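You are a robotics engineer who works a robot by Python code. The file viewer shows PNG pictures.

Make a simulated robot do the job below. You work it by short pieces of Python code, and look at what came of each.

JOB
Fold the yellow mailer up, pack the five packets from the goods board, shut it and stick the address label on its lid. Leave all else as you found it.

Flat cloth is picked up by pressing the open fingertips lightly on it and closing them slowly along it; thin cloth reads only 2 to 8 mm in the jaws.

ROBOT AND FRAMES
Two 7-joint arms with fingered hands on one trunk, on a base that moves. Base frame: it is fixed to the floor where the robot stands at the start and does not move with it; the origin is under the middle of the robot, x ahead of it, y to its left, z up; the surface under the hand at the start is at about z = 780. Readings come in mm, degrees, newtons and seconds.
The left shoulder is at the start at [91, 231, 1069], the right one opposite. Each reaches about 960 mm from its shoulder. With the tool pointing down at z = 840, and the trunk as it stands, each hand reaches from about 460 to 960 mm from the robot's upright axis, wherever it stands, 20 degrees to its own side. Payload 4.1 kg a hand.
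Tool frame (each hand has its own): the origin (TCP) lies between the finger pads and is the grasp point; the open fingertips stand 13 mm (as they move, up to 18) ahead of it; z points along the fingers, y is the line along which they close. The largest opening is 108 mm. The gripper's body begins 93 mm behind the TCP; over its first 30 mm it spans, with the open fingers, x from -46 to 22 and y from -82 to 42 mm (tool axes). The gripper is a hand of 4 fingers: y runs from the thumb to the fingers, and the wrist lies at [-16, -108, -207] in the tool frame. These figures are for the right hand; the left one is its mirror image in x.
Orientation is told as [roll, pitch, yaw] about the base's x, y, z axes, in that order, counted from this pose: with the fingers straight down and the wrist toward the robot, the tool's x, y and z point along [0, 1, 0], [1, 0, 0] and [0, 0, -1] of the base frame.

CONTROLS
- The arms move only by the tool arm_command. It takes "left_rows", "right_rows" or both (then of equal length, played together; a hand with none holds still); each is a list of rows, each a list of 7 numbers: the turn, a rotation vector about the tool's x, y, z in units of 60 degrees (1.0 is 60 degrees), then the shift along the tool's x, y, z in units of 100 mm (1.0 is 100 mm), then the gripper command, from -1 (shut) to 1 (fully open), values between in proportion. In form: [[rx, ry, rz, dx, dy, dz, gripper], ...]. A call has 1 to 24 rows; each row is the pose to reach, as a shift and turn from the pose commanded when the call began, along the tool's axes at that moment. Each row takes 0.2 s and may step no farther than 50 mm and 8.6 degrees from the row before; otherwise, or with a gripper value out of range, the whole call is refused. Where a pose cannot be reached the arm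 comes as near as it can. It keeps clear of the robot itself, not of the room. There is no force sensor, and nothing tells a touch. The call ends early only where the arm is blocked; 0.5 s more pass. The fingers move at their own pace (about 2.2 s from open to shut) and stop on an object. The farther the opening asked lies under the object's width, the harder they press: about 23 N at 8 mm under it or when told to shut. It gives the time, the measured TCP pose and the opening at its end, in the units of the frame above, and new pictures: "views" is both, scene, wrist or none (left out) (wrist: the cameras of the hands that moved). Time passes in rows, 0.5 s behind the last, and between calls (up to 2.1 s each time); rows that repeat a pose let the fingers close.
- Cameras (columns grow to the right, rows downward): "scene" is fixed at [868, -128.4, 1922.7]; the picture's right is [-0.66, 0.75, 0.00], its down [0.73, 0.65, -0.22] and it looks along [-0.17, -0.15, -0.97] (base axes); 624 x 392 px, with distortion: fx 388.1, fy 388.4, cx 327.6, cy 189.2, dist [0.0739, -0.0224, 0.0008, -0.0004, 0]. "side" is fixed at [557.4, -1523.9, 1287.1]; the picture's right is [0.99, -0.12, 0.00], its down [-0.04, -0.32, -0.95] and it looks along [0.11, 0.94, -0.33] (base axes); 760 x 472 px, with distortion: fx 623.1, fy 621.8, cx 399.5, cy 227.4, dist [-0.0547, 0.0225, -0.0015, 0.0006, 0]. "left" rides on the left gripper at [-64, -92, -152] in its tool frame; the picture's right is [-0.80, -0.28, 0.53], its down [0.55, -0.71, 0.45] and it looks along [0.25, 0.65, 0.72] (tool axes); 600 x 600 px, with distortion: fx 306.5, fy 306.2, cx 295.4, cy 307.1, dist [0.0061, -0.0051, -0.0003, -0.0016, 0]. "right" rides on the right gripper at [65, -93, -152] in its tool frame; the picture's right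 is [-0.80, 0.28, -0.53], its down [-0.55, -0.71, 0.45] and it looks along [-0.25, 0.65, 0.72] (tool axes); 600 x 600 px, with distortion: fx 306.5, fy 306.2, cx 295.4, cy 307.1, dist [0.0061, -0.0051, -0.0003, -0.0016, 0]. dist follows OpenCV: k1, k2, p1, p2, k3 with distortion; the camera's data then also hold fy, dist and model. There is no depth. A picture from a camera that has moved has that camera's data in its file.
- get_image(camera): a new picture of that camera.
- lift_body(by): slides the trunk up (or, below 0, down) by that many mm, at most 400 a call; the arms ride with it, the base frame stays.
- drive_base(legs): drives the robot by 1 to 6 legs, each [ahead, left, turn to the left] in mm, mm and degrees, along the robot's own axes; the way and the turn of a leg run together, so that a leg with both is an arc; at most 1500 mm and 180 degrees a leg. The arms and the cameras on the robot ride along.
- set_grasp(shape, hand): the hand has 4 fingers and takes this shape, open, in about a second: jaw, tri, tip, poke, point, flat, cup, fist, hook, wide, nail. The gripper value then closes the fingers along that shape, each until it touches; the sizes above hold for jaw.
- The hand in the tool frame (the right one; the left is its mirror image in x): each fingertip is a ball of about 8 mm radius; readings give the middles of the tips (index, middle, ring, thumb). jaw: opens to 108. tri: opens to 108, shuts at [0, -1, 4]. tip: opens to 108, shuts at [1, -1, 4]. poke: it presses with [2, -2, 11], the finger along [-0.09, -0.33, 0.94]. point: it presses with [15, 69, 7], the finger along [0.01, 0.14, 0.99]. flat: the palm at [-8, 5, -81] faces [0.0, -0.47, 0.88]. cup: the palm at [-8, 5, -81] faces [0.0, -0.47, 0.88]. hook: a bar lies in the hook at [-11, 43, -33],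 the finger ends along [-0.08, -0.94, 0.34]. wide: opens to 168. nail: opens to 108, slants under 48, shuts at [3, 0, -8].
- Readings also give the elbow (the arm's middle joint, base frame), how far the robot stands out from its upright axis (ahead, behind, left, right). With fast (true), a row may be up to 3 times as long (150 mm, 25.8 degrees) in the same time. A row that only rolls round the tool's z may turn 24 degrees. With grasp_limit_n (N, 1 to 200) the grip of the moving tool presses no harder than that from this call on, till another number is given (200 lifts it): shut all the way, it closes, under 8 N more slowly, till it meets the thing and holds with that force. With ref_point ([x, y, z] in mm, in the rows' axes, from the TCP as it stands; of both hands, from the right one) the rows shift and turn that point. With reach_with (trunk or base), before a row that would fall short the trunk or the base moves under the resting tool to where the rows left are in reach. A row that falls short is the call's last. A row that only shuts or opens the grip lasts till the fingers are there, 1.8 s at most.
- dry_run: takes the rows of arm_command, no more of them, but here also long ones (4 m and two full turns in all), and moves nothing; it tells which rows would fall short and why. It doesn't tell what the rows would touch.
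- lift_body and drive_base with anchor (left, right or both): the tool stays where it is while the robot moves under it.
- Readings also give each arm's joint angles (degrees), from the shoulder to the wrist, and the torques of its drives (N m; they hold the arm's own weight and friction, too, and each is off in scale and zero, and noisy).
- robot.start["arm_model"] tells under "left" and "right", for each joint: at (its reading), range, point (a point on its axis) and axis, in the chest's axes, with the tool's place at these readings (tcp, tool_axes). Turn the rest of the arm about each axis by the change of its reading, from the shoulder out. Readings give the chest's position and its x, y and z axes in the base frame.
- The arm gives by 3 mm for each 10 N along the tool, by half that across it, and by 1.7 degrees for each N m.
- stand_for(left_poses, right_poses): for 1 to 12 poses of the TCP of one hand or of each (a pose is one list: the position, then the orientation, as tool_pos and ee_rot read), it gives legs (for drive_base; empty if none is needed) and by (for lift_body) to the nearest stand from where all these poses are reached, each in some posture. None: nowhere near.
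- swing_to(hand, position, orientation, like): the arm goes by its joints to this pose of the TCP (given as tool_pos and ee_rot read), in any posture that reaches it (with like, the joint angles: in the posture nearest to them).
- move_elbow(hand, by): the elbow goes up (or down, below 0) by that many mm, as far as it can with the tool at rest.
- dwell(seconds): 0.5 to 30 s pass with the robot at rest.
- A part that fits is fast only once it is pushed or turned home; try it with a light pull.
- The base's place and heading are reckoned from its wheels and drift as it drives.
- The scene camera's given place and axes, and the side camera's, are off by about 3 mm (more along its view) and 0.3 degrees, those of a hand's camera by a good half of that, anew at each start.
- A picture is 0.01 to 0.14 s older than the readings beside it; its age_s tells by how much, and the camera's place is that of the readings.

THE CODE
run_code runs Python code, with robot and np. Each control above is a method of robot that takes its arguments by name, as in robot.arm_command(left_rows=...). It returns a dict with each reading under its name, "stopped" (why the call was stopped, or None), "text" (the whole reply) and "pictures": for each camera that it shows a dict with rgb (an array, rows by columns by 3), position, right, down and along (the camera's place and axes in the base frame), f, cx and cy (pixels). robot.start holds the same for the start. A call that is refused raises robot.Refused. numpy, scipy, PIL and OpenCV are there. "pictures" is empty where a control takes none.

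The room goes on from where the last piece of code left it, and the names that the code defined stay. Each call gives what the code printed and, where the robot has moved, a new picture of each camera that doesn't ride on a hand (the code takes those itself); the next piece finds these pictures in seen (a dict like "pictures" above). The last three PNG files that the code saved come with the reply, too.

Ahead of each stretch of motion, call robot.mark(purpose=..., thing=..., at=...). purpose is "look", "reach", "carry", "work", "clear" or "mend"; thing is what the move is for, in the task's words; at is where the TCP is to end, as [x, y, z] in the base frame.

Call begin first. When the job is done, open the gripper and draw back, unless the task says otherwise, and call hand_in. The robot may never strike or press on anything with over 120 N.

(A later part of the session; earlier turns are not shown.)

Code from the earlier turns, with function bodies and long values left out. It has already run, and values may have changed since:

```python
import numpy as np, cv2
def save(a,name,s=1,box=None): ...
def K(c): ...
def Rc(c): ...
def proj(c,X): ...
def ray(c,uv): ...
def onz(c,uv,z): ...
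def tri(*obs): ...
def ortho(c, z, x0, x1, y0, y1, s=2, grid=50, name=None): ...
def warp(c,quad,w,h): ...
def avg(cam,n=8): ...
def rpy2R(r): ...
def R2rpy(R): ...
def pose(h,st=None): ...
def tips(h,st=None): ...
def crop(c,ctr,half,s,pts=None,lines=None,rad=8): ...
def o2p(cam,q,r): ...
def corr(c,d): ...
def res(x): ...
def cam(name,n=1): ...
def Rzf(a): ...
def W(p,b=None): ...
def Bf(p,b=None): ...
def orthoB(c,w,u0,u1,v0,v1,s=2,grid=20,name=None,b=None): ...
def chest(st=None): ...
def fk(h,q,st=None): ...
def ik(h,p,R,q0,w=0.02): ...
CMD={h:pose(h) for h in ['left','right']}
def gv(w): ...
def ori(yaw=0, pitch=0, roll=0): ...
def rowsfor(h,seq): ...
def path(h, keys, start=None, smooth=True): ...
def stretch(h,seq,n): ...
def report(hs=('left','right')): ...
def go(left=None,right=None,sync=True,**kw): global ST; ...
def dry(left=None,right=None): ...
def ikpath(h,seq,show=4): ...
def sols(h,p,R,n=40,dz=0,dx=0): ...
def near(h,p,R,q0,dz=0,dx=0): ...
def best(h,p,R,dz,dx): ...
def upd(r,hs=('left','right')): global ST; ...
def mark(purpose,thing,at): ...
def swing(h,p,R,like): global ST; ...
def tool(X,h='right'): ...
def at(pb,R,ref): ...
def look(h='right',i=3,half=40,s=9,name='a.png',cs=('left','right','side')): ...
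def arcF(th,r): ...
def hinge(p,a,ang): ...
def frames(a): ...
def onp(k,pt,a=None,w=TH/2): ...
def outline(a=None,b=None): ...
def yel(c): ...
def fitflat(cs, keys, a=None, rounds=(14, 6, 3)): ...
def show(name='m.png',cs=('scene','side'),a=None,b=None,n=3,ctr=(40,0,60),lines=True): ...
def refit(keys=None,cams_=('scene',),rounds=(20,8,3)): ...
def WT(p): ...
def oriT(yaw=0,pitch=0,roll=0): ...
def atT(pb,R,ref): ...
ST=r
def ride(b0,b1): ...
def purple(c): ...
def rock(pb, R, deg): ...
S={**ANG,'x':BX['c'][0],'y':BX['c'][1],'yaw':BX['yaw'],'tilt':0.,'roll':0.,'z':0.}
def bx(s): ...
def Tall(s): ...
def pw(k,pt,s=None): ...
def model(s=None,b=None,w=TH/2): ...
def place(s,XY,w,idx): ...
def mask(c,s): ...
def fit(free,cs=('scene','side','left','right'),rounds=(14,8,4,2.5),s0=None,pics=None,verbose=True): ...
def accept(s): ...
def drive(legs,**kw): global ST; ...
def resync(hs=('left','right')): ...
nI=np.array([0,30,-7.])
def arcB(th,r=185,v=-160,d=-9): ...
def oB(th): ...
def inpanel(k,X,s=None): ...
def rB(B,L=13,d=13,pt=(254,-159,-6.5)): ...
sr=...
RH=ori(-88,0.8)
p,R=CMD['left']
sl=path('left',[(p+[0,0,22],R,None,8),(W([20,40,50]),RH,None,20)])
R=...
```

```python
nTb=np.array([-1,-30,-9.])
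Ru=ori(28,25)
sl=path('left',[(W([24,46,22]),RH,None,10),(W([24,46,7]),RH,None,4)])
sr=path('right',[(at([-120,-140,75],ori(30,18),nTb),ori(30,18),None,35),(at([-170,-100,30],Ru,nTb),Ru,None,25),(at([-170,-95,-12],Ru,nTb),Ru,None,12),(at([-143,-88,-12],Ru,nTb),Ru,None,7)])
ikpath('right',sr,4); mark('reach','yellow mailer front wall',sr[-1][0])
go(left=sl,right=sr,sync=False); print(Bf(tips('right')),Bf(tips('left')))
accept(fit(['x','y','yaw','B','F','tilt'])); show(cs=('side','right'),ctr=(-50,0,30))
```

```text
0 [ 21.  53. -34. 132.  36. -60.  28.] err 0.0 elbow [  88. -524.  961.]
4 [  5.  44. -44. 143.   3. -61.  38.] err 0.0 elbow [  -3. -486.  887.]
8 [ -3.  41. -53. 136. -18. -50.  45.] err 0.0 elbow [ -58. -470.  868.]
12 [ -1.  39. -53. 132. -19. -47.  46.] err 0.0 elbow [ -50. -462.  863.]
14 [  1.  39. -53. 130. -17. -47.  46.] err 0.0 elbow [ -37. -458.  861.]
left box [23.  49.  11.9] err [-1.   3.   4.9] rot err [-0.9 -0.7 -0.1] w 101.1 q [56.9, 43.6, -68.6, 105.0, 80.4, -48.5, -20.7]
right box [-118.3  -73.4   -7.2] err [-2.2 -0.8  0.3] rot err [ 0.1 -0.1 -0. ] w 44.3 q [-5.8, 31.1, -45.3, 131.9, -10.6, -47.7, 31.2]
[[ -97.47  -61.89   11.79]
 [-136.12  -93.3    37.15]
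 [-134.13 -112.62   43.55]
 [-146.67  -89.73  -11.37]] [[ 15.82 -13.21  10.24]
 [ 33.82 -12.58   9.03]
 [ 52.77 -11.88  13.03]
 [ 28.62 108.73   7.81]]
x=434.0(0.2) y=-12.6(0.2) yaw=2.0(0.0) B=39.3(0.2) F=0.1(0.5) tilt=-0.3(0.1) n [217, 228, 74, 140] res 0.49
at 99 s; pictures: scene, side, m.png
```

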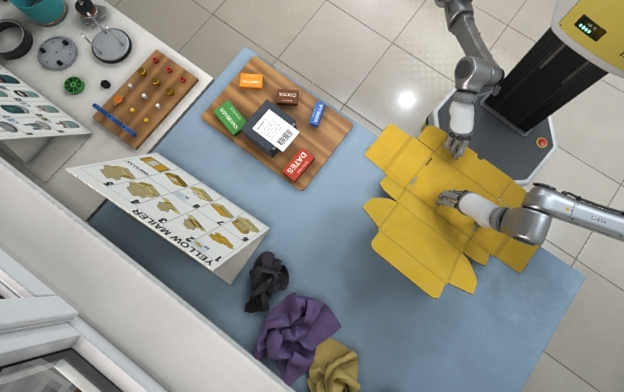

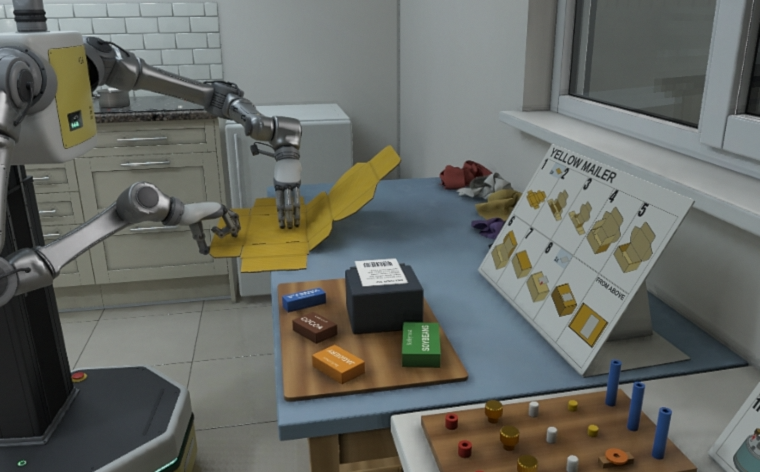

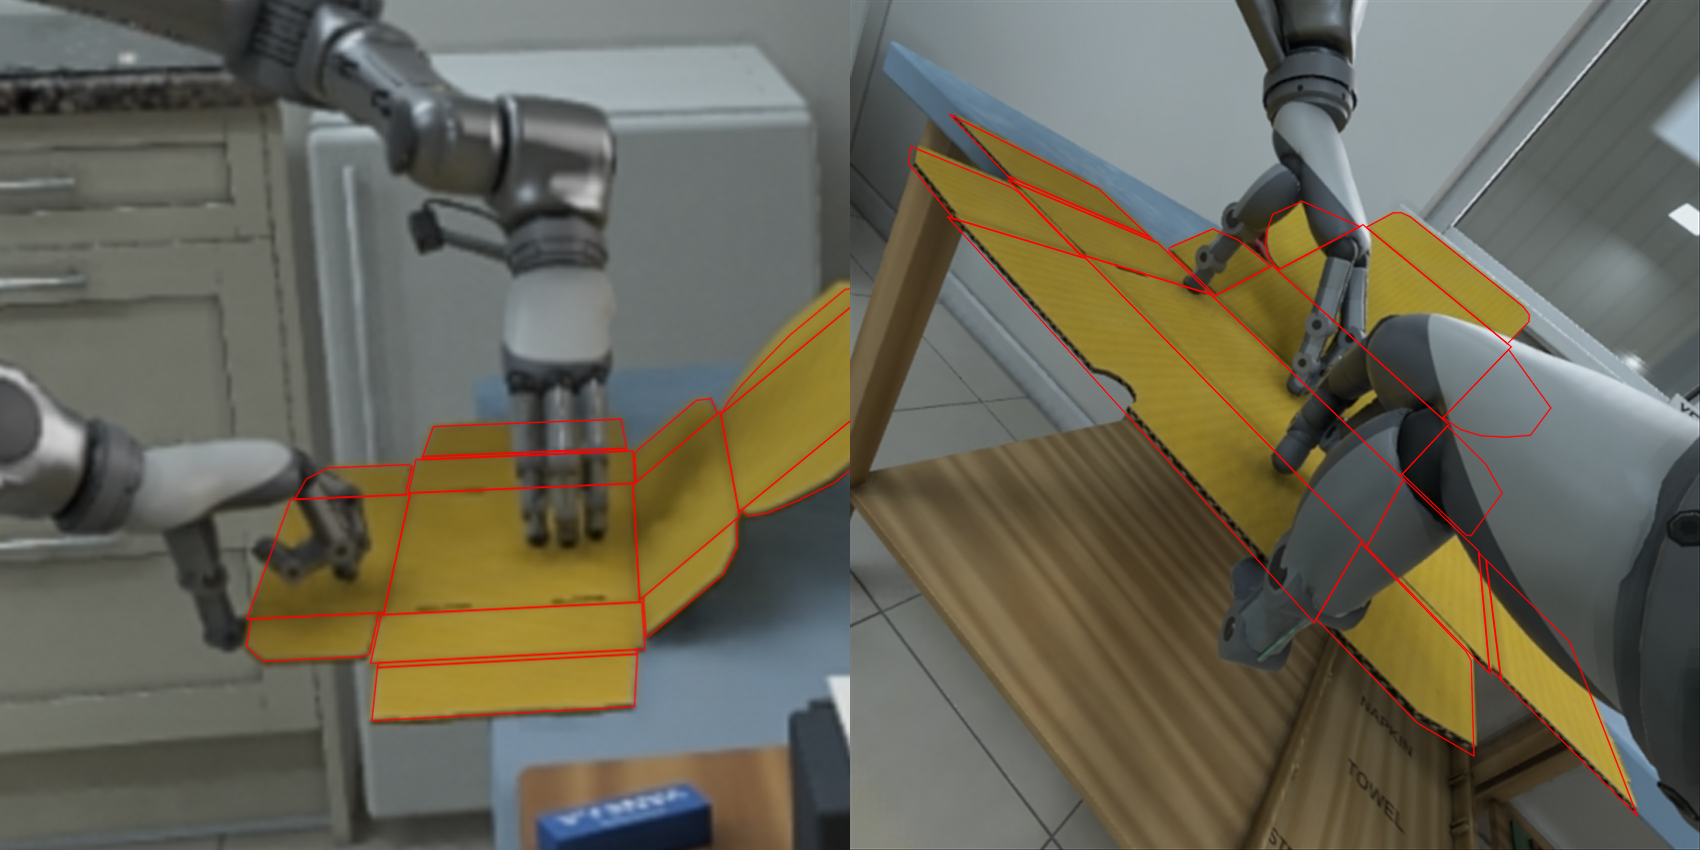

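```python
def rF(th,v=-88,off=-7.5):
    r=np.interp(th,[0,20,70],[66,65,60]); R=ori(np.interp(th,[60,160],[28,14]),np.interp(th,[0,70,150],[25,6,4]))
    return pw('F',(-74-r,v,off),{**S,'F':th,'tilt':0})-R@nTb,R
sr=path('right',[(*rF(t),None,9) for t in range(0,101,10)]); mark('work','yellow mailer front wall',rF(165)[0])
go(right=sr); print(ST['right_fingertips'],ST['right_joint torques'])
S['F']=100; accept(fit(['x','y','yaw','B','F','tilt'],rounds=(20,14,8,4,2.5))); print(inpanel('F',tips('right')[3])); show(cs=('side','right'),ctr=(-50,0,30))
```

```text
left box [25.3 45.9 13.2] err [1.5 0.7 6.2] rot err [-0.4 -0.7  0.5] w 100.0 q [56.9, 43.5, -68.8, 105.2, 79.2, -48.5, -19.2]
right box [-46.5 -77.4  55.9] err [-2.4 -2.   0.4] rot err [-0.   0.   0.2] w 43.7 q [20.9, 28.8, -42.4, 132.5, 13.8, -87.3, 37.3]
[[0.4, 29.6, -7.1], [-9.2, -3.9, -50.8], [-27.2, -7.8, -59.7], [-0.9, -28.8, -8.4]] [15.29, 3.32, 7.54, 6.81, -1.87, 1.27, -0.07]
x=438.0(0.2) y=-14.0(0.2) yaw=3.6(0.0) B=38.7(0.2) F=89.9(0.3) tilt=0.2(0.2) n [217, 199, 80, 131] res 0.51
[-134.72  -85.76   -4.21]
at 103 s; pictures: scene, side, m.png
```

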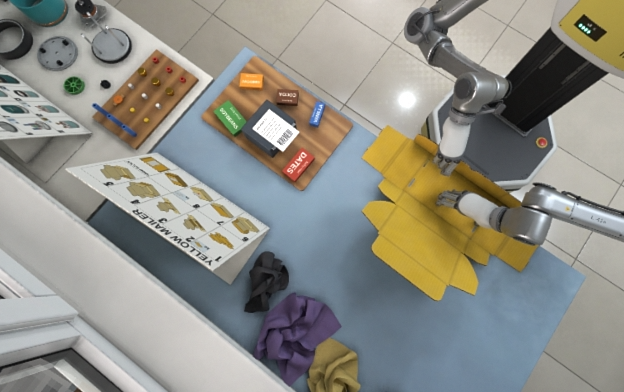

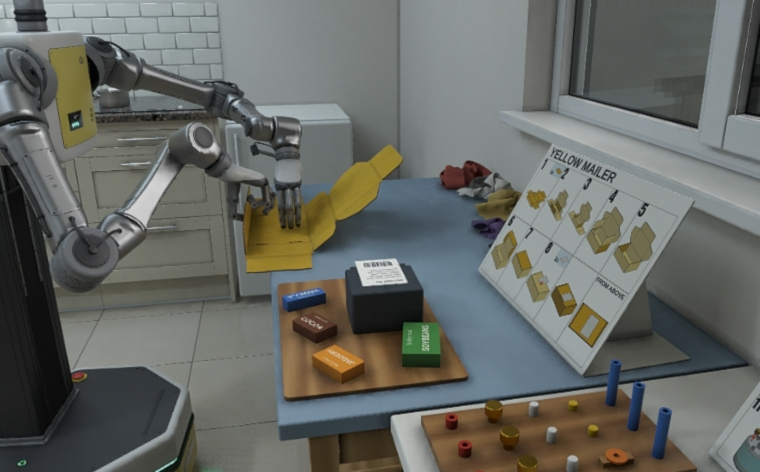

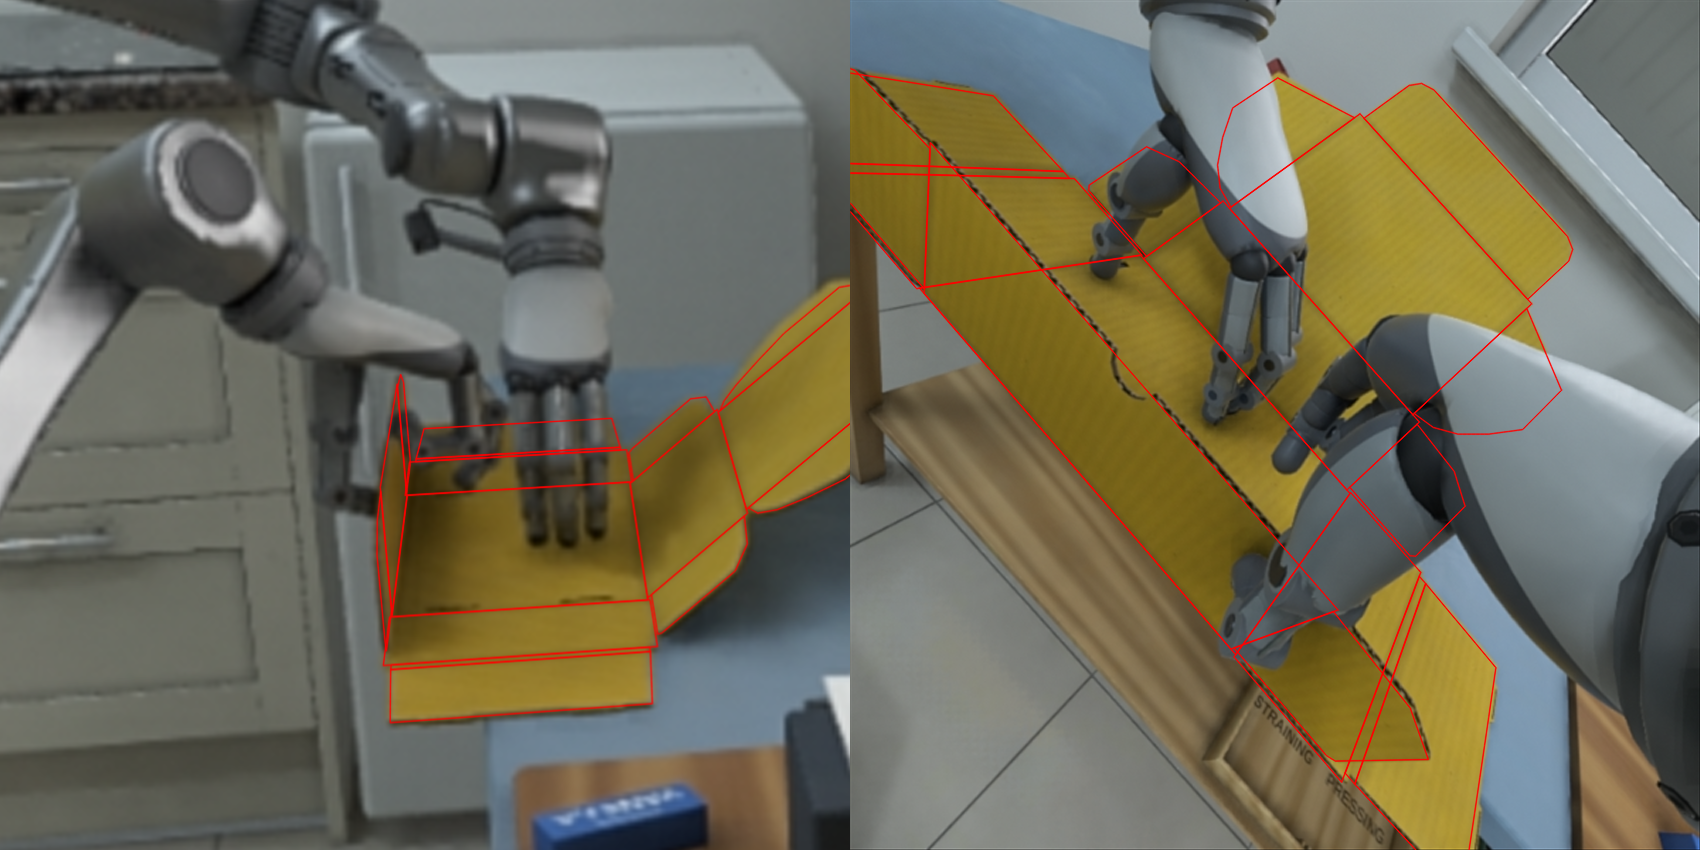

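```python
go(right=path('right',[(*rF(t,off=-5),None,9) for t in range(100,141,10)])); print(ST['right_fingertips'],ST['right_joint torques'])
S['F']=138; accept(fit(['x','y','yaw','B','F','tilt'],rounds=(20,14,8,4,2.5))); print(inpanel('F',tips('right')[3])); show(cs=('side','right'),ctr=(-50,0,30))
```

```text
left box [22.9 47.  13.6] err [1.8 0.8 6.6] rot err [-0.6 -0.9  0.5] w 99.8 q [56.8, 43.5, -68.7, 105.2, 79.2, -48.3, -19.4]
right box [ -6.8 -78.8  40.6] err [-3.8 -0.6  2.9] rot err [0.  0.3 0.3] w 42.8 q [24.3, 26.7, -41.1, 123.3, 14.3, -85.0, 37.8]
[[0.4, 29.6, -7.1], [-9.2, -3.9, -50.8], [-27.2, -7.8, -59.7], [-1.3, -30.5, -8.8]] [14.22, 4.62, 6.74, 4.27, -1.13, 0.7, -0.14]
x=441.9(0.1) y=-15.0(0.2) yaw=5.4(0.0) B=39.1(0.2) F=135.2(0.6) tilt=-0.1(0.2) n [226, 243, 104, 96] res 0.53
[-128.56  -86.7    -9.54]
at 108 s; pictures: scene, side, m.png
```

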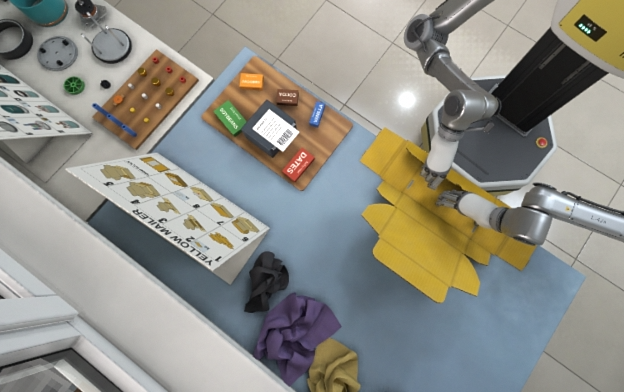

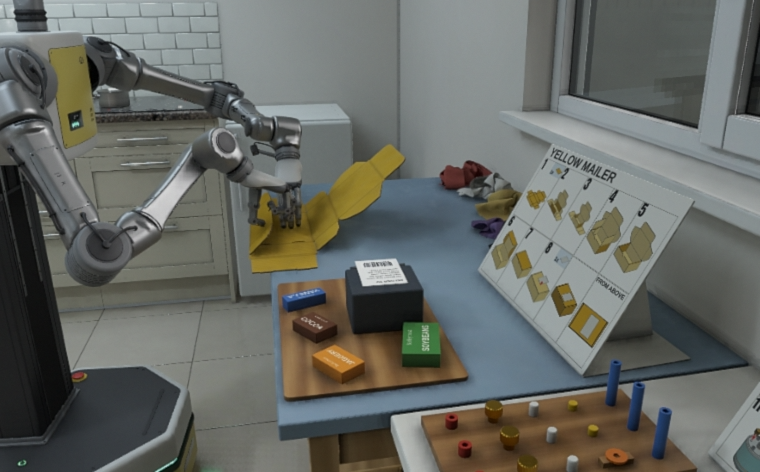

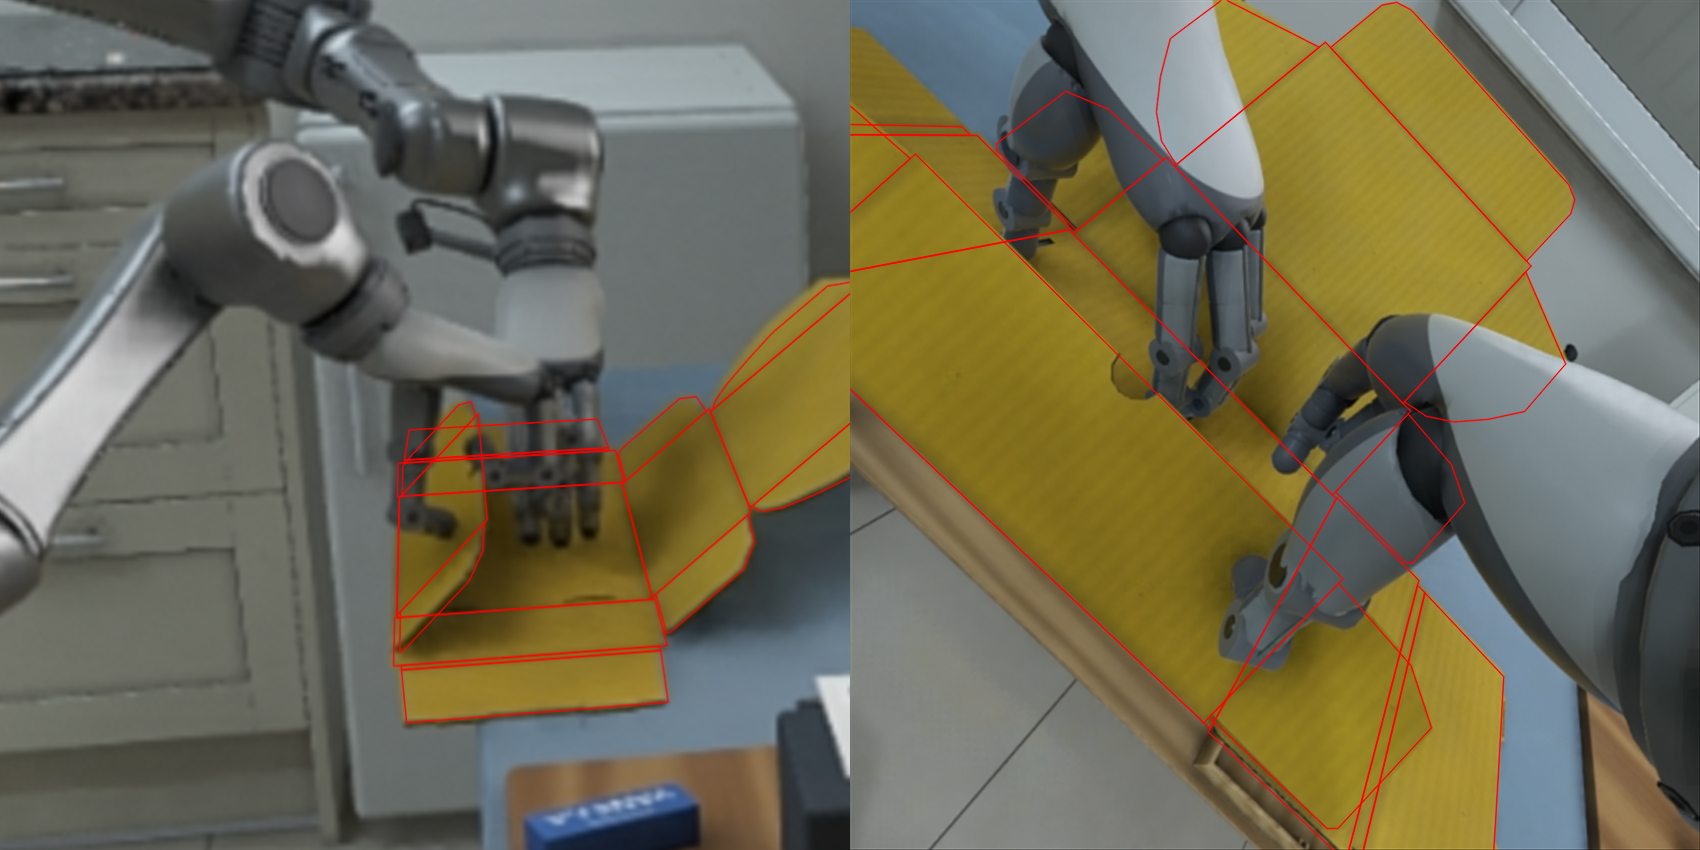

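```python
go(right=path('right',[(*rF(t,off=-7),None,7) for t in range(140,157,8)])); print(ST['right_fingertips'],ST['right_joint torques'])
S['F']=150; accept(fit(['x','y','yaw','B','F','tilt'],rounds=(20,14,8,4,2.5))); print(inpanel('F',tips('right')[3])); show(cs=('side','right'),ctr=(-50,0,30))
```

```text
left box [19.7 48.1 13.3] err [1.1 1.2 6.3] rot err [-0.4 -0.9  0.2] w 99.3 q [57.0, 43.3, -68.8, 104.7, 79.6, -48.6, -20.0]
right box [  1.7 -80.2  35.4] err [-5.2 -0.9  9.3] rot err [-0.4  0.7 -0.1] w 45.9 q [25.9, 26.7, -41.1, 120.0, 15.3, -83.9, 38.2]
[[0.4, 29.6, -7.1], [-9.2, -3.9, -50.8], [-27.2, -7.8, -59.7], [-1.9, -33.6, -10.1]] [10.37, 4.71, 4.72, 0.29, -0.66, 0.27, -0.26]
x=444.7(0.1) y=-16.6(0.2) yaw=7.1(0.1) B=38.8(0.3) F=145.1(1.4) tilt=0.1(0.2) n [223, 254, 87, 72] res 0.57
[-129.39  -87.61  -12.  ]
at 113 s; pictures: scene, side, m.png
```

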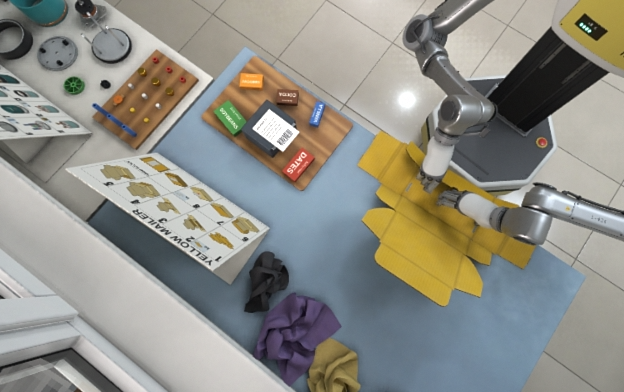

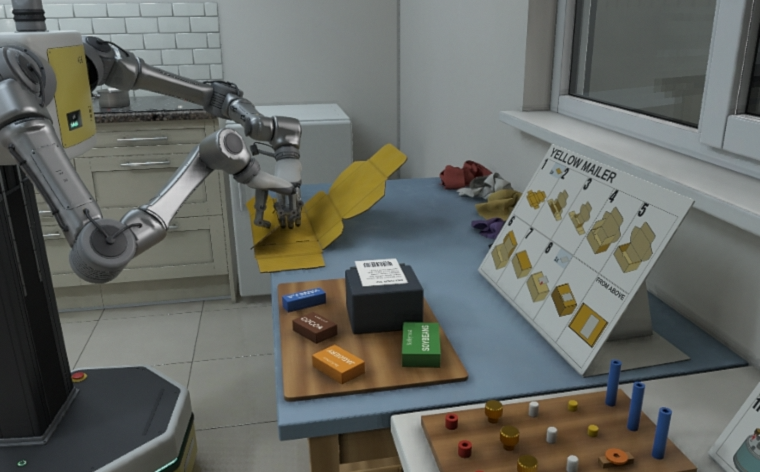

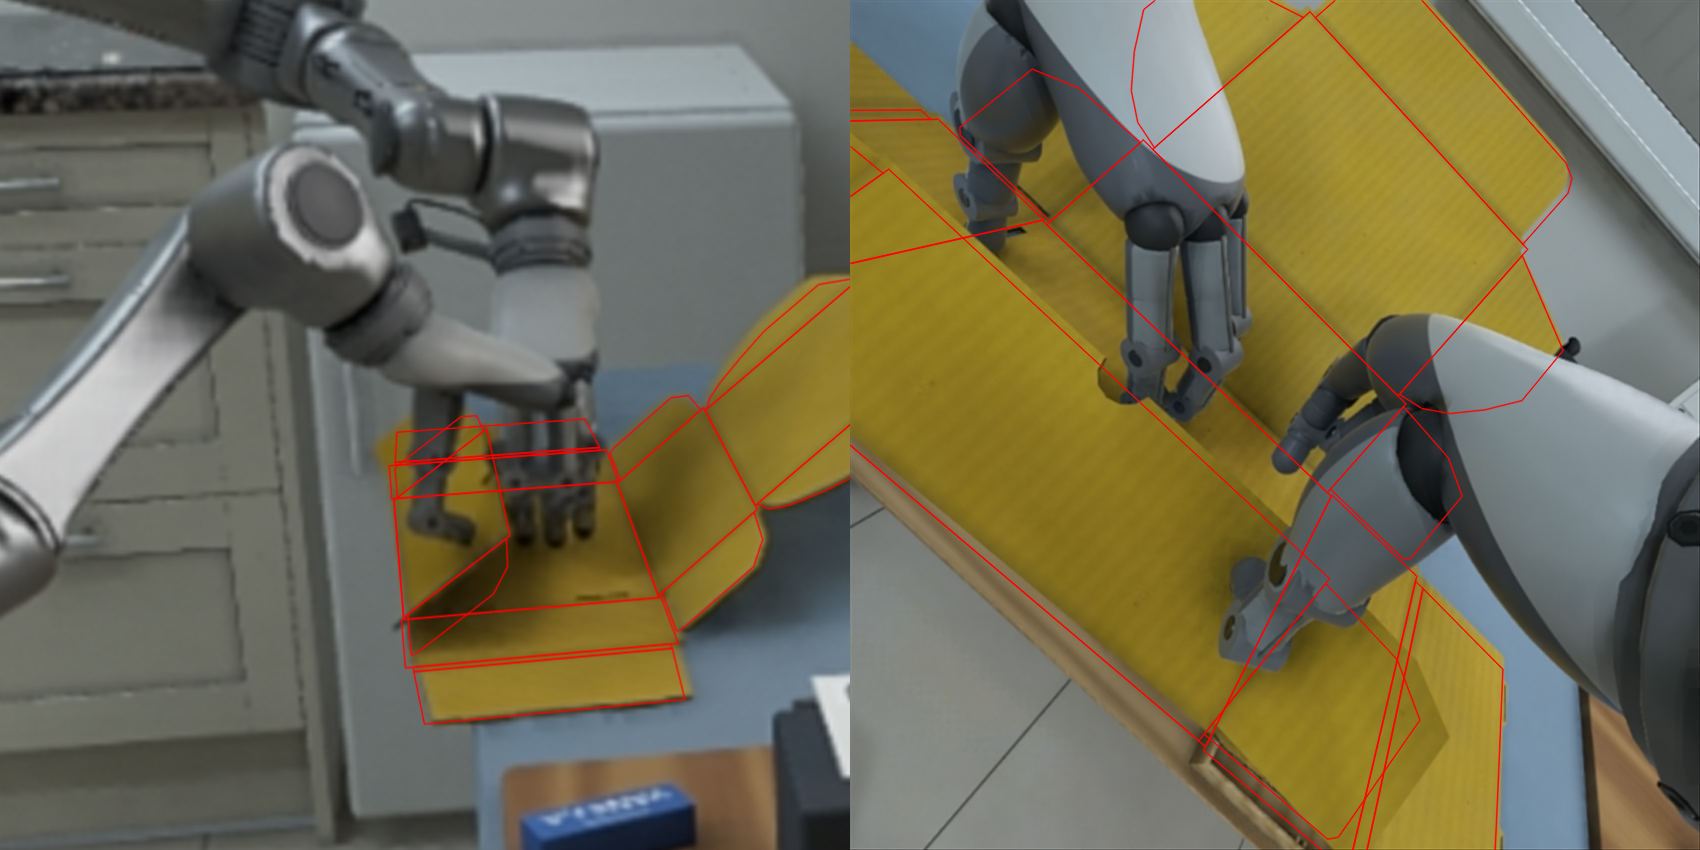

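```python
go(right=path('right',[(*rF(t,off=-7),None,14) for t in range(140,59,-10)])); print(ST['right_fingertips'],ST['right_joint torques'])
S['F']=70; accept(fit(['x','y','yaw','B','F','tilt','eFR','eFL'],rounds=(30,20,14,8,4,2.5))); print(inpanel('F',tips('right')[3])); show(cs=('scene','side','left','right'),ctr=(-50,0,30))
```

```text
left box [18.6 49.4 13.5] err [1.1 1.2 6.5] rot err [-0.6 -0.8  0.1] w 100.0 q [56.9, 43.5, -68.7, 105.1, 79.7, -48.5, -20.0]
right box [-86.6 -74.7  45.1] err [-2.  -2.2 -0.5] rot err [-0.1  0.2  0.2] w 44.3 q [16.3, 34.9, -41.6, 135.6, 18.9, -76.2, 28.9]
[[0.4, 29.6, -7.1], [-10.0, -3.6, -51.3], [-27.2, -7.8, -59.7], [-1.5, -29.9, -8.8]] [11.59, 4.73, 6.83, 6.85, -1.0, 0.7, 0.03]
x=447.7(0.2) y=-16.5(0.3) yaw=8.5(0.0) B=39.1(0.2) F=72.6(0.4) tilt=-0.2(0.1) eFR=-7.9(0.6) eFL=-6.9(0.9) n [218, 183, 48, 162] res 0.54
[-133.01  -87.58  -26.9 ]
at 119 s; pictures: scene, side, m.png
```

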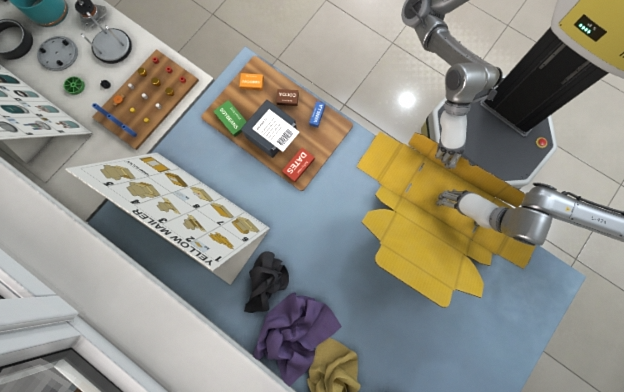

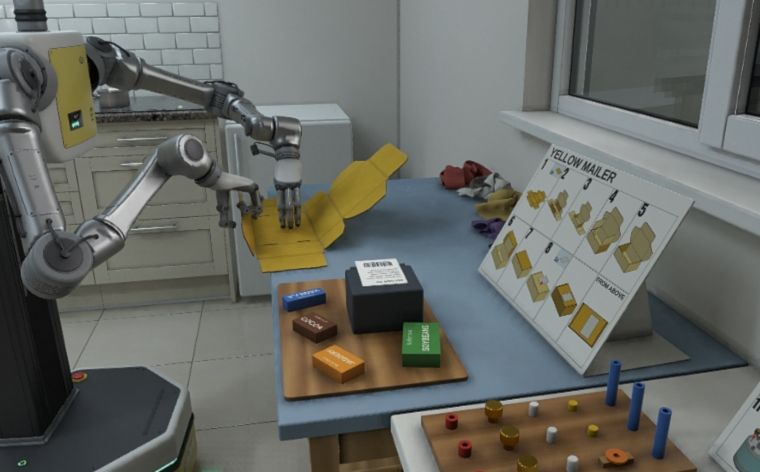

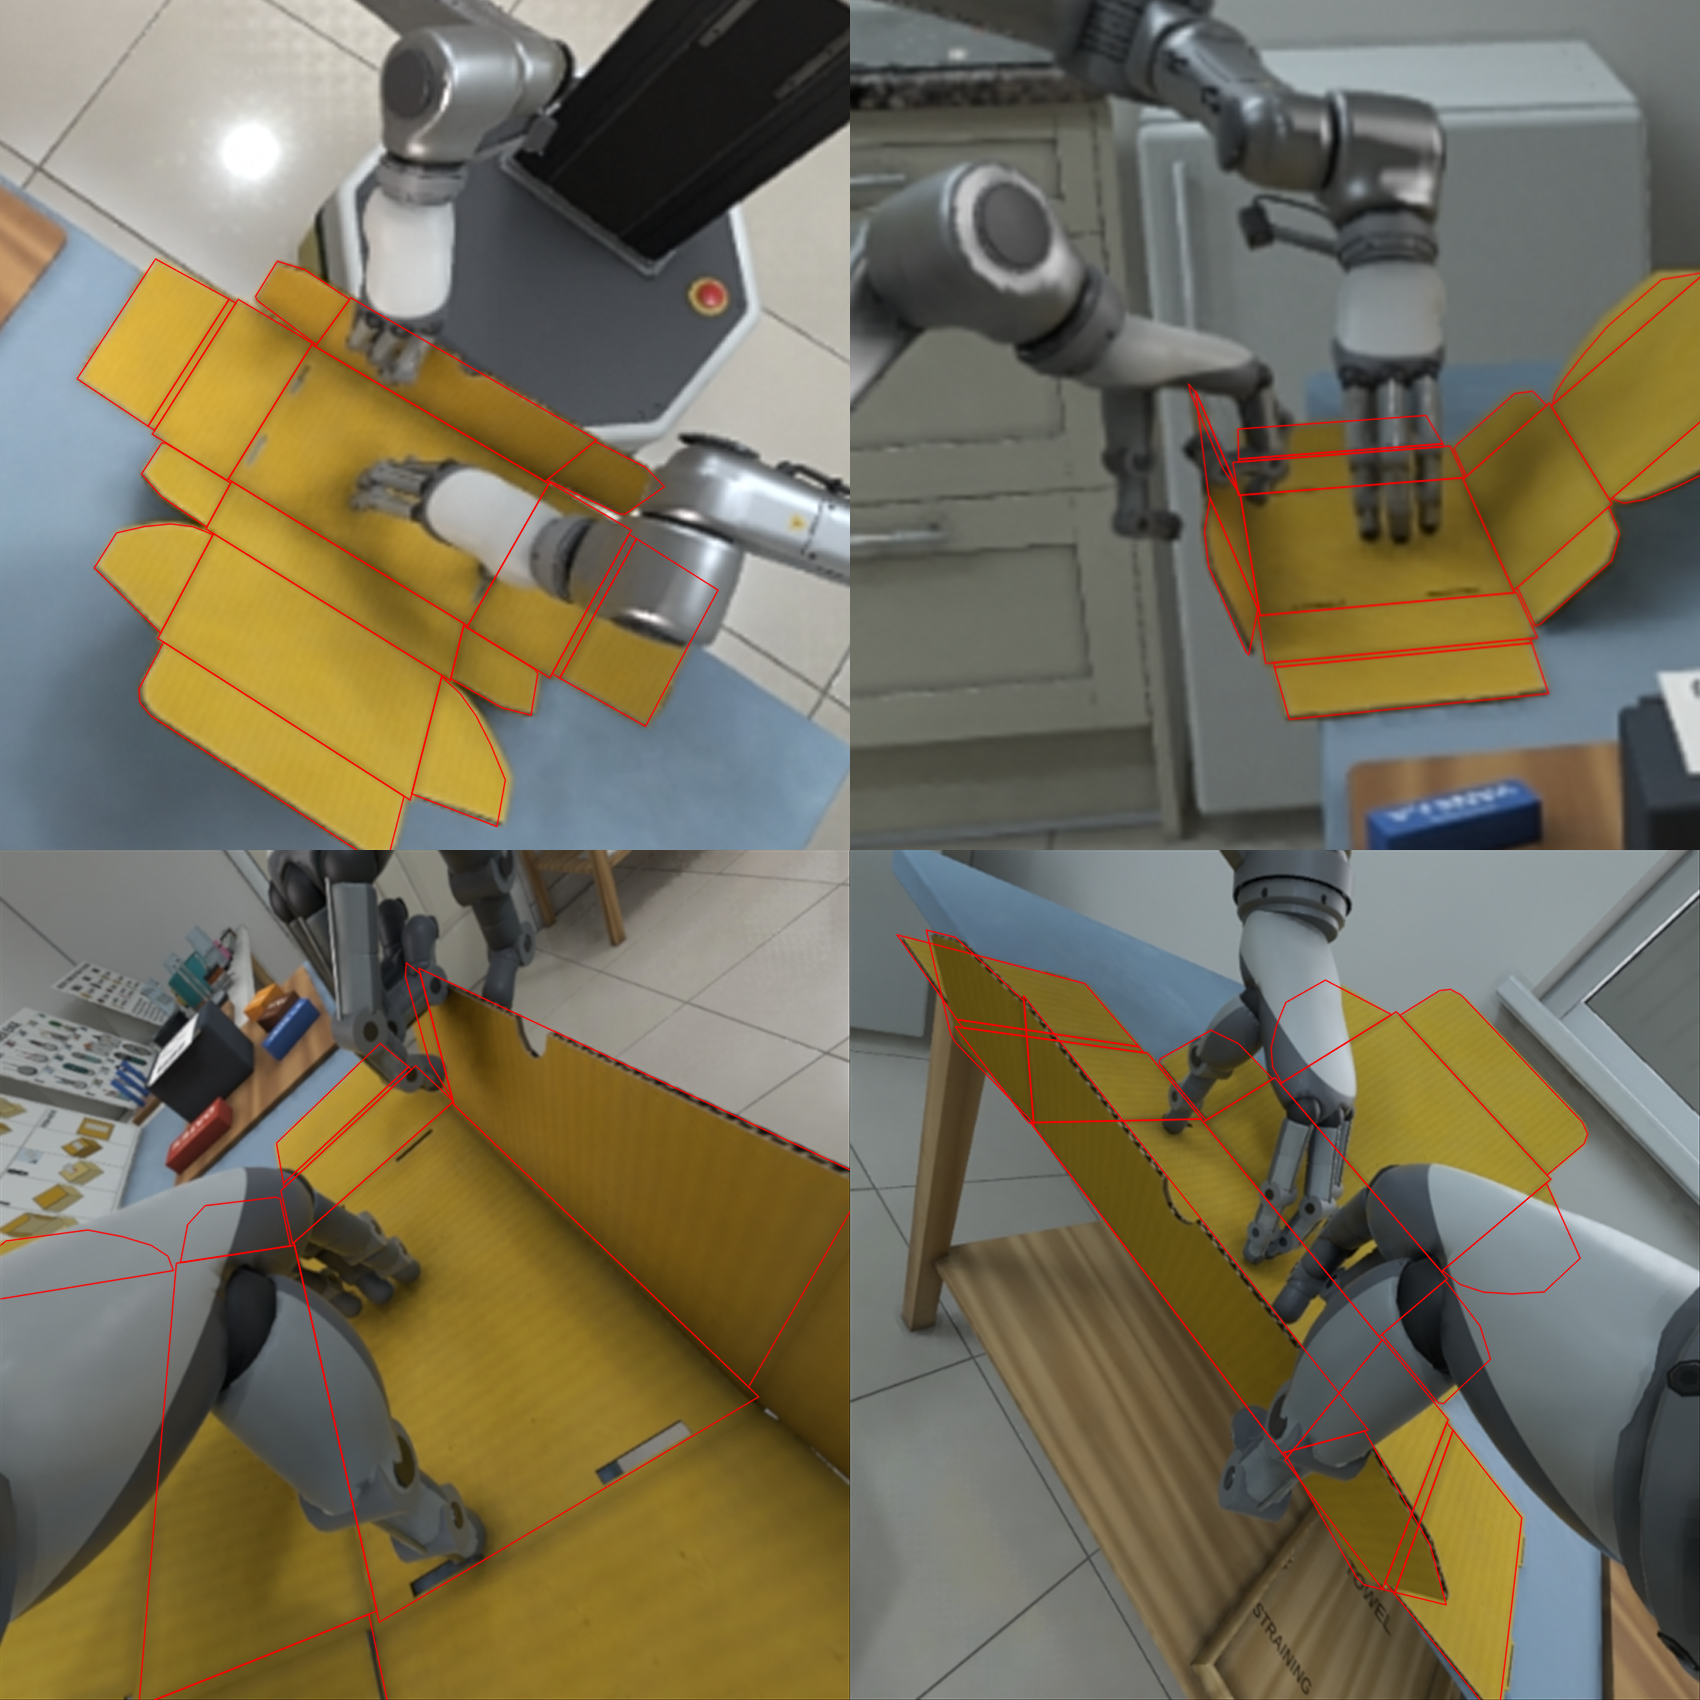

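```python
S['tilt']=0
def rE(e,F=None,a=50,h=42,off=-6):
    F=np.interp(e,[-8,15,60,90,115],[73,82,80,74,70]) if F is None else F
    R=ori(np.interp(e,[0,115],[25,80]),8)
    return pw('eFR',(-74-h,-114.5-a,off),{**S,'F':F,'eFR':e})-R@nTb,R
keys=[(*rE(-8,73,a=20,h=48,off=-20),None,20),(*rE(-8,73,off=-14),None,16)]+[(*rE(e),None,9) for e in range(-8,119,14)]
sr=path('right',keys); print(len(sr)); ikpath('right',sr,5)
for p,R,g in sr[-8::2]: print(Bf(p+R@nTb).round(0),Bf(p+R@nI).round(0))
mark('work','yellow mailer front right ear',sr[-1][0])
go(right=sr)
S.update(eFR=112,F=70); accept(fit(['x','y','yaw','F','eFR'],rounds=(30,20,14,8,4,2.5))); print(inpanel('eFR',tips('right')[3])); show(cs=('scene','side','left','right'),ctr=(-30,-60,30))
```

```text
19
0 [ 15.  37. -40. 134.  21. -74.  28.] err 0.0 elbow [  65. -443.  875.]
5 [ 14.  43. -34. 130.  30. -67.  23.] err 0.0 elbow [  58. -480.  901.]
10 [ 25.  47. -36. 122.  54. -60.   2.] err 0.0 elbow [ 118. -492.  946.]
15 [ 35.  46. -39. 115.  76. -62. -22.] err 0.0 elbow [ 169. -476.  972.]
18 [ 38.  44. -41. 114.  83. -66. -31.] err 0.0 elbow [ 187. -462.  977.]
[ -45. -149.   49.] [  -9. -101.   55.]
[ -38. -135.   52.] [-10. -82.  59.]
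[ -38. -120.   56.] [-18. -63.  62.]
[ -41. -105.   57.] [-28. -46.  63.]
left box [16.8 49.3 13.5] err [1.1 1.1 6.5] rot err [-0.6 -0.8  0.1] w 100.0 q [56.9, 43.6, -68.7, 105.3, 79.6, -48.5, -19.8]
right box [-40.7 -68.3  53.6] err [-1.3 -1.7  1.5] rot err [-0.2  0.   0.2] w 43.8 q [39.4, 46.1, -43.1, 114.9, 83.8, -63.6, -30.2]
x=447.9(0.2) y=-15.8(0.3) yaw=8.5(0.1) F=79.3(0.3) eFR=127.5(2.6) n [214, 216, 43, 94] res 0.66
[-124.6  -155.37  -10.31]
at 125 s; pictures: scene, side, m.png
```

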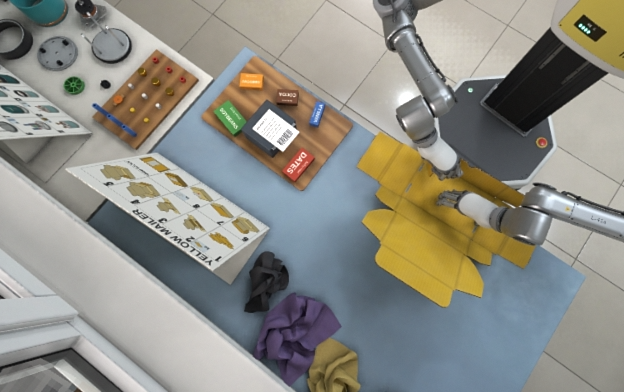

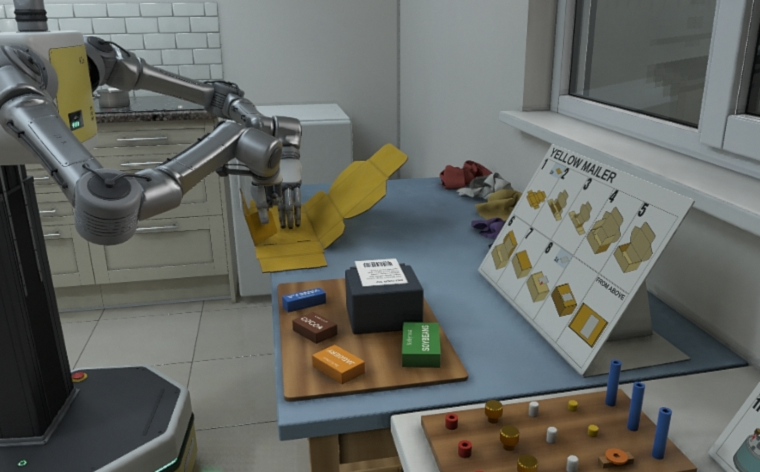

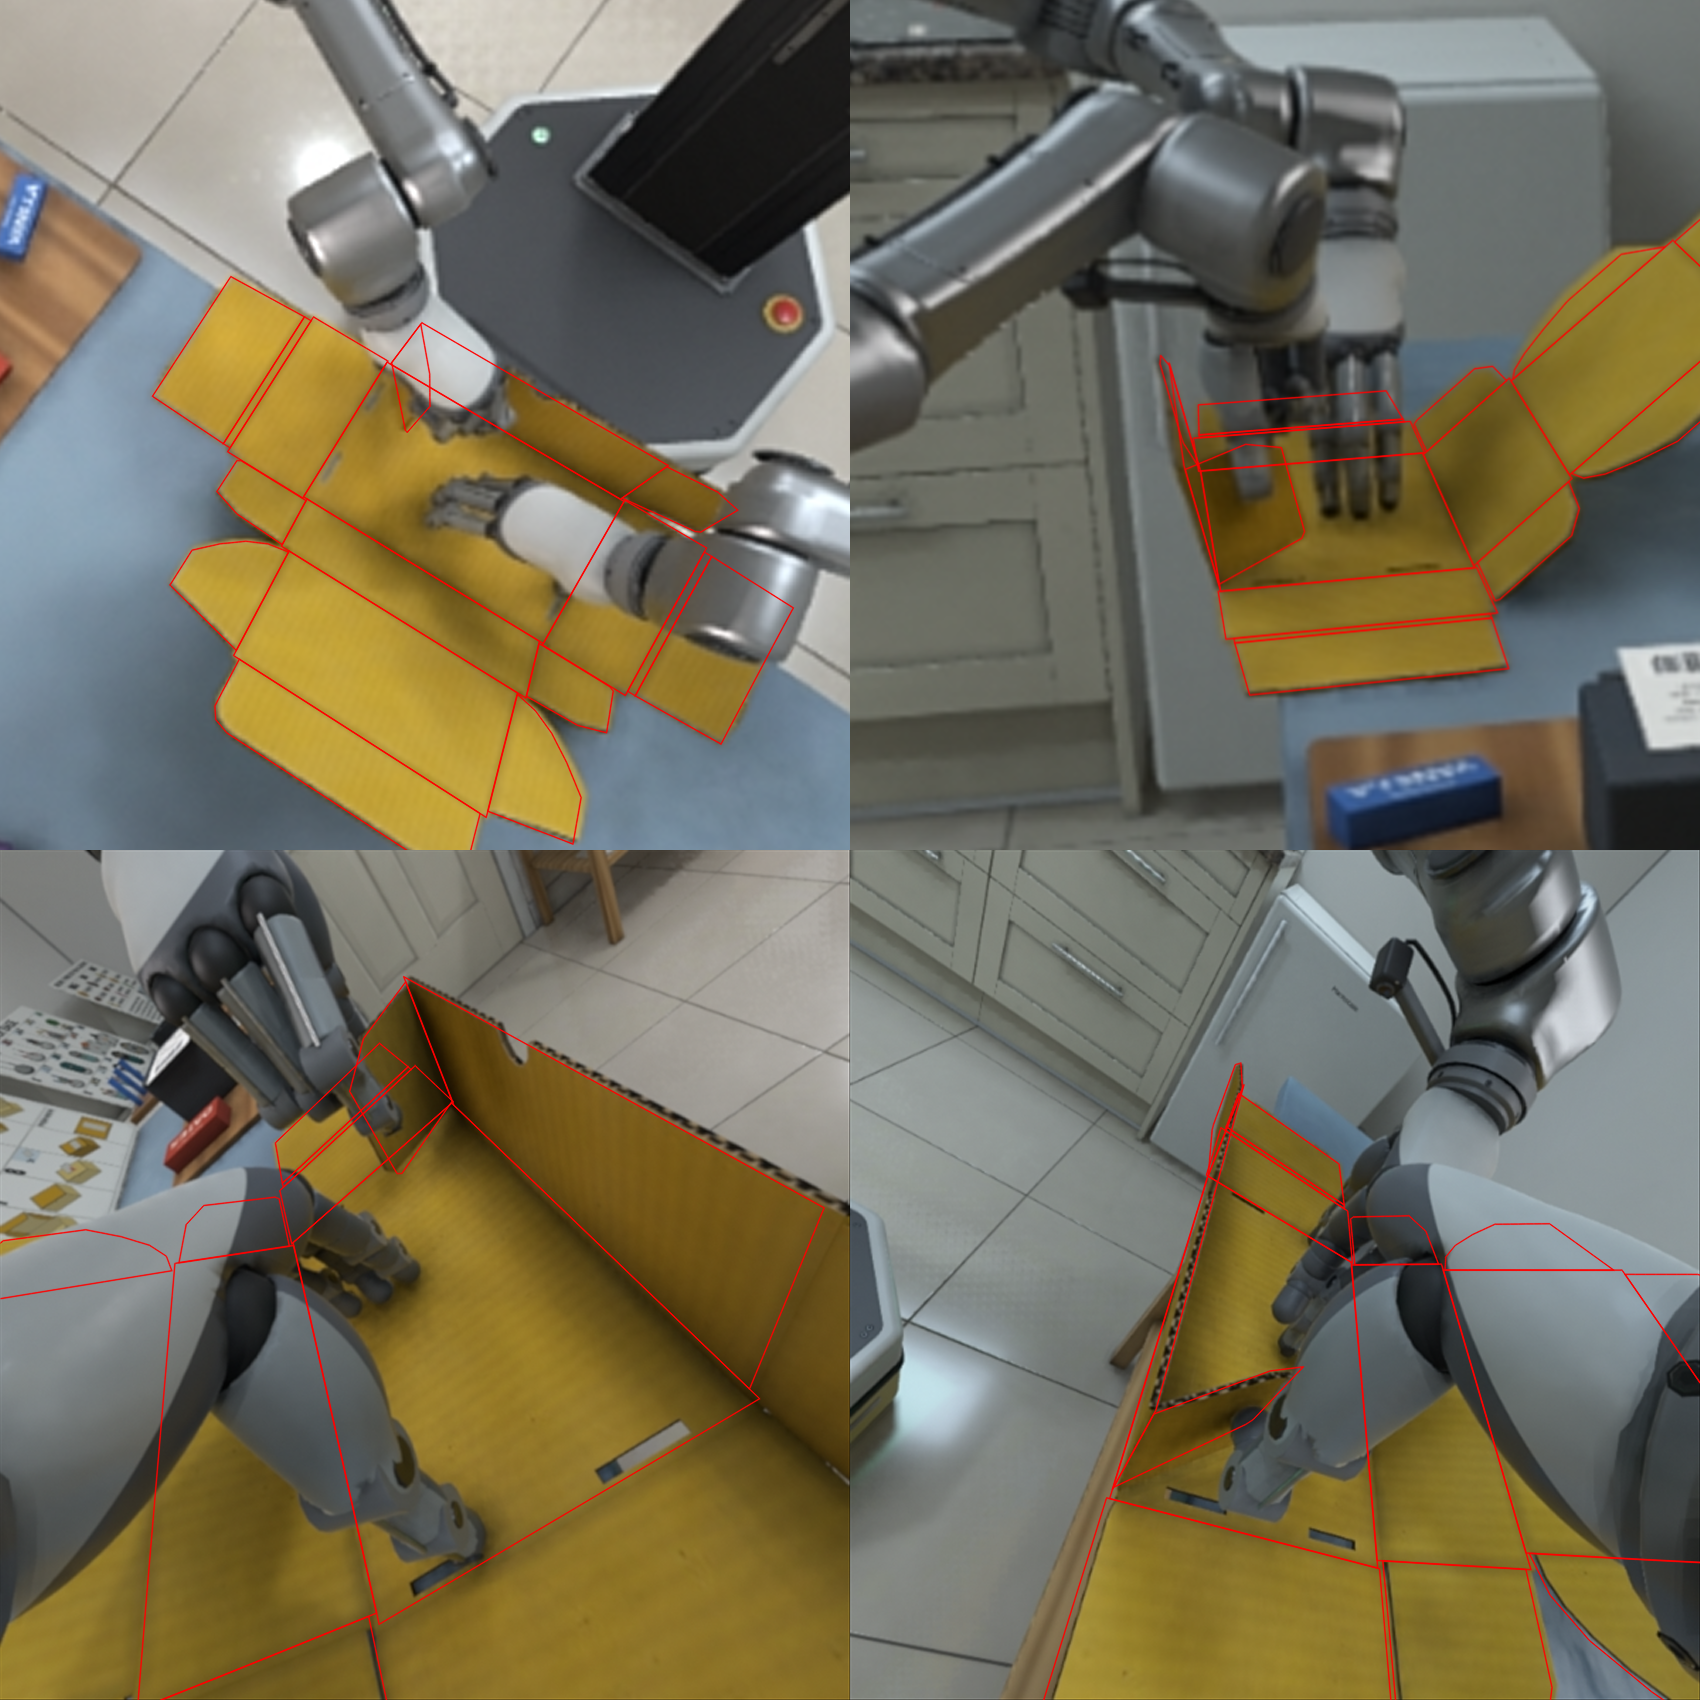

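```python
def rG(e,B=None,a=50,h=46,off=-6):
    B=np.interp(e,[0,12,40,65,90,125],[39,50,55,50,42,37]) if B is None else B
    R=ori(np.interp(e,[40,125],[88,70]),np.interp(e,[0,70],[25,10]),np.interp(e,[40,125],[-30,-10]))
    return pw('eBR',(74+h,-114.5-a,off),{**S,'B':B,'eBR':e})-R@nTb,R
R1=ori(80,12,-8)
keys=[(*rE(95,76,h=55,off=-10),None,14),(at([-45,-150,85],ori(75,10),nTb),ori(75,10),None,18),(at([10,-200,100],R1,nTb),R1,None,30),(*rG(0,39,a=100,h=46,off=25),None,30),(*rG(0,39,a=92,off=-12),None,14),(*rG(0,39,a=60,off=-11),None,9)]
sr=path('right',keys); print(len(sr)); ikpath('right',sr,5)
mark('reach','yellow mailer back right ear',sr[-1][0])
go(right=sr)
S.update(eFR=65,F=74); accept(fit(['x','y','yaw','F','eFR','B','eBR'],rounds=(30,20,14,8,4,2.5))); print(inpanel('eBR',tips('right')[3]),inpanel('eBR',tips('right')[0])); show(cs=('scene','side','left','right'),ctr=(20,-60,30))
```

```text
17
0 [ 38.  47. -42. 115.  82. -62. -27.] err 0.0 elbow [ 183. -475.  988.]
5 [ 38.  52. -33. 108.  95. -65. -45.] err 0.0 elbow [ 174. -501. 1014.]
10 [ 38.  39. -23.  78. 108. -69. -99.] err 0.0 elbow [ 198. -440.  967.]
15 [  40.   35.  -25.   73.  106.  -67. -101.] err 0.0 elbow [ 213. -411.  960.]
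16 [  40.   35.  -26.   74.  105.  -67. -100.] err 0.0 elbow [ 213. -409.  958.]
left box [16.5 48.6 13.4] err [1.1 1.1 6.4] rot err [-0.5 -0.8  0.1] w 99.8 q [56.9, 43.6, -68.7, 105.4, 79.5, -48.6, -19.7]
right box [ 112.9 -144.3   23.8] err [-2.5 -0.9 -0.3] rot err [0.1 0.2 0.1] w 44.4 q [39.7, 35.2, -26.2, 76.2, 105.4, -65.8, -99.3]
x=447.3(0.2) y=-16.2(0.3) yaw=8.5(0.1) F=77.1(0.4) eFR=68.7(1.0) B=38.7(0.1) eBR=-1.5(0.7) n [196, 187, 56, 87] res 0.63
[ 118.29 -174.97   -8.76] [ 122.14 -119.75   12.6 ]
at 131 s; pictures: scene, side, m.png
```

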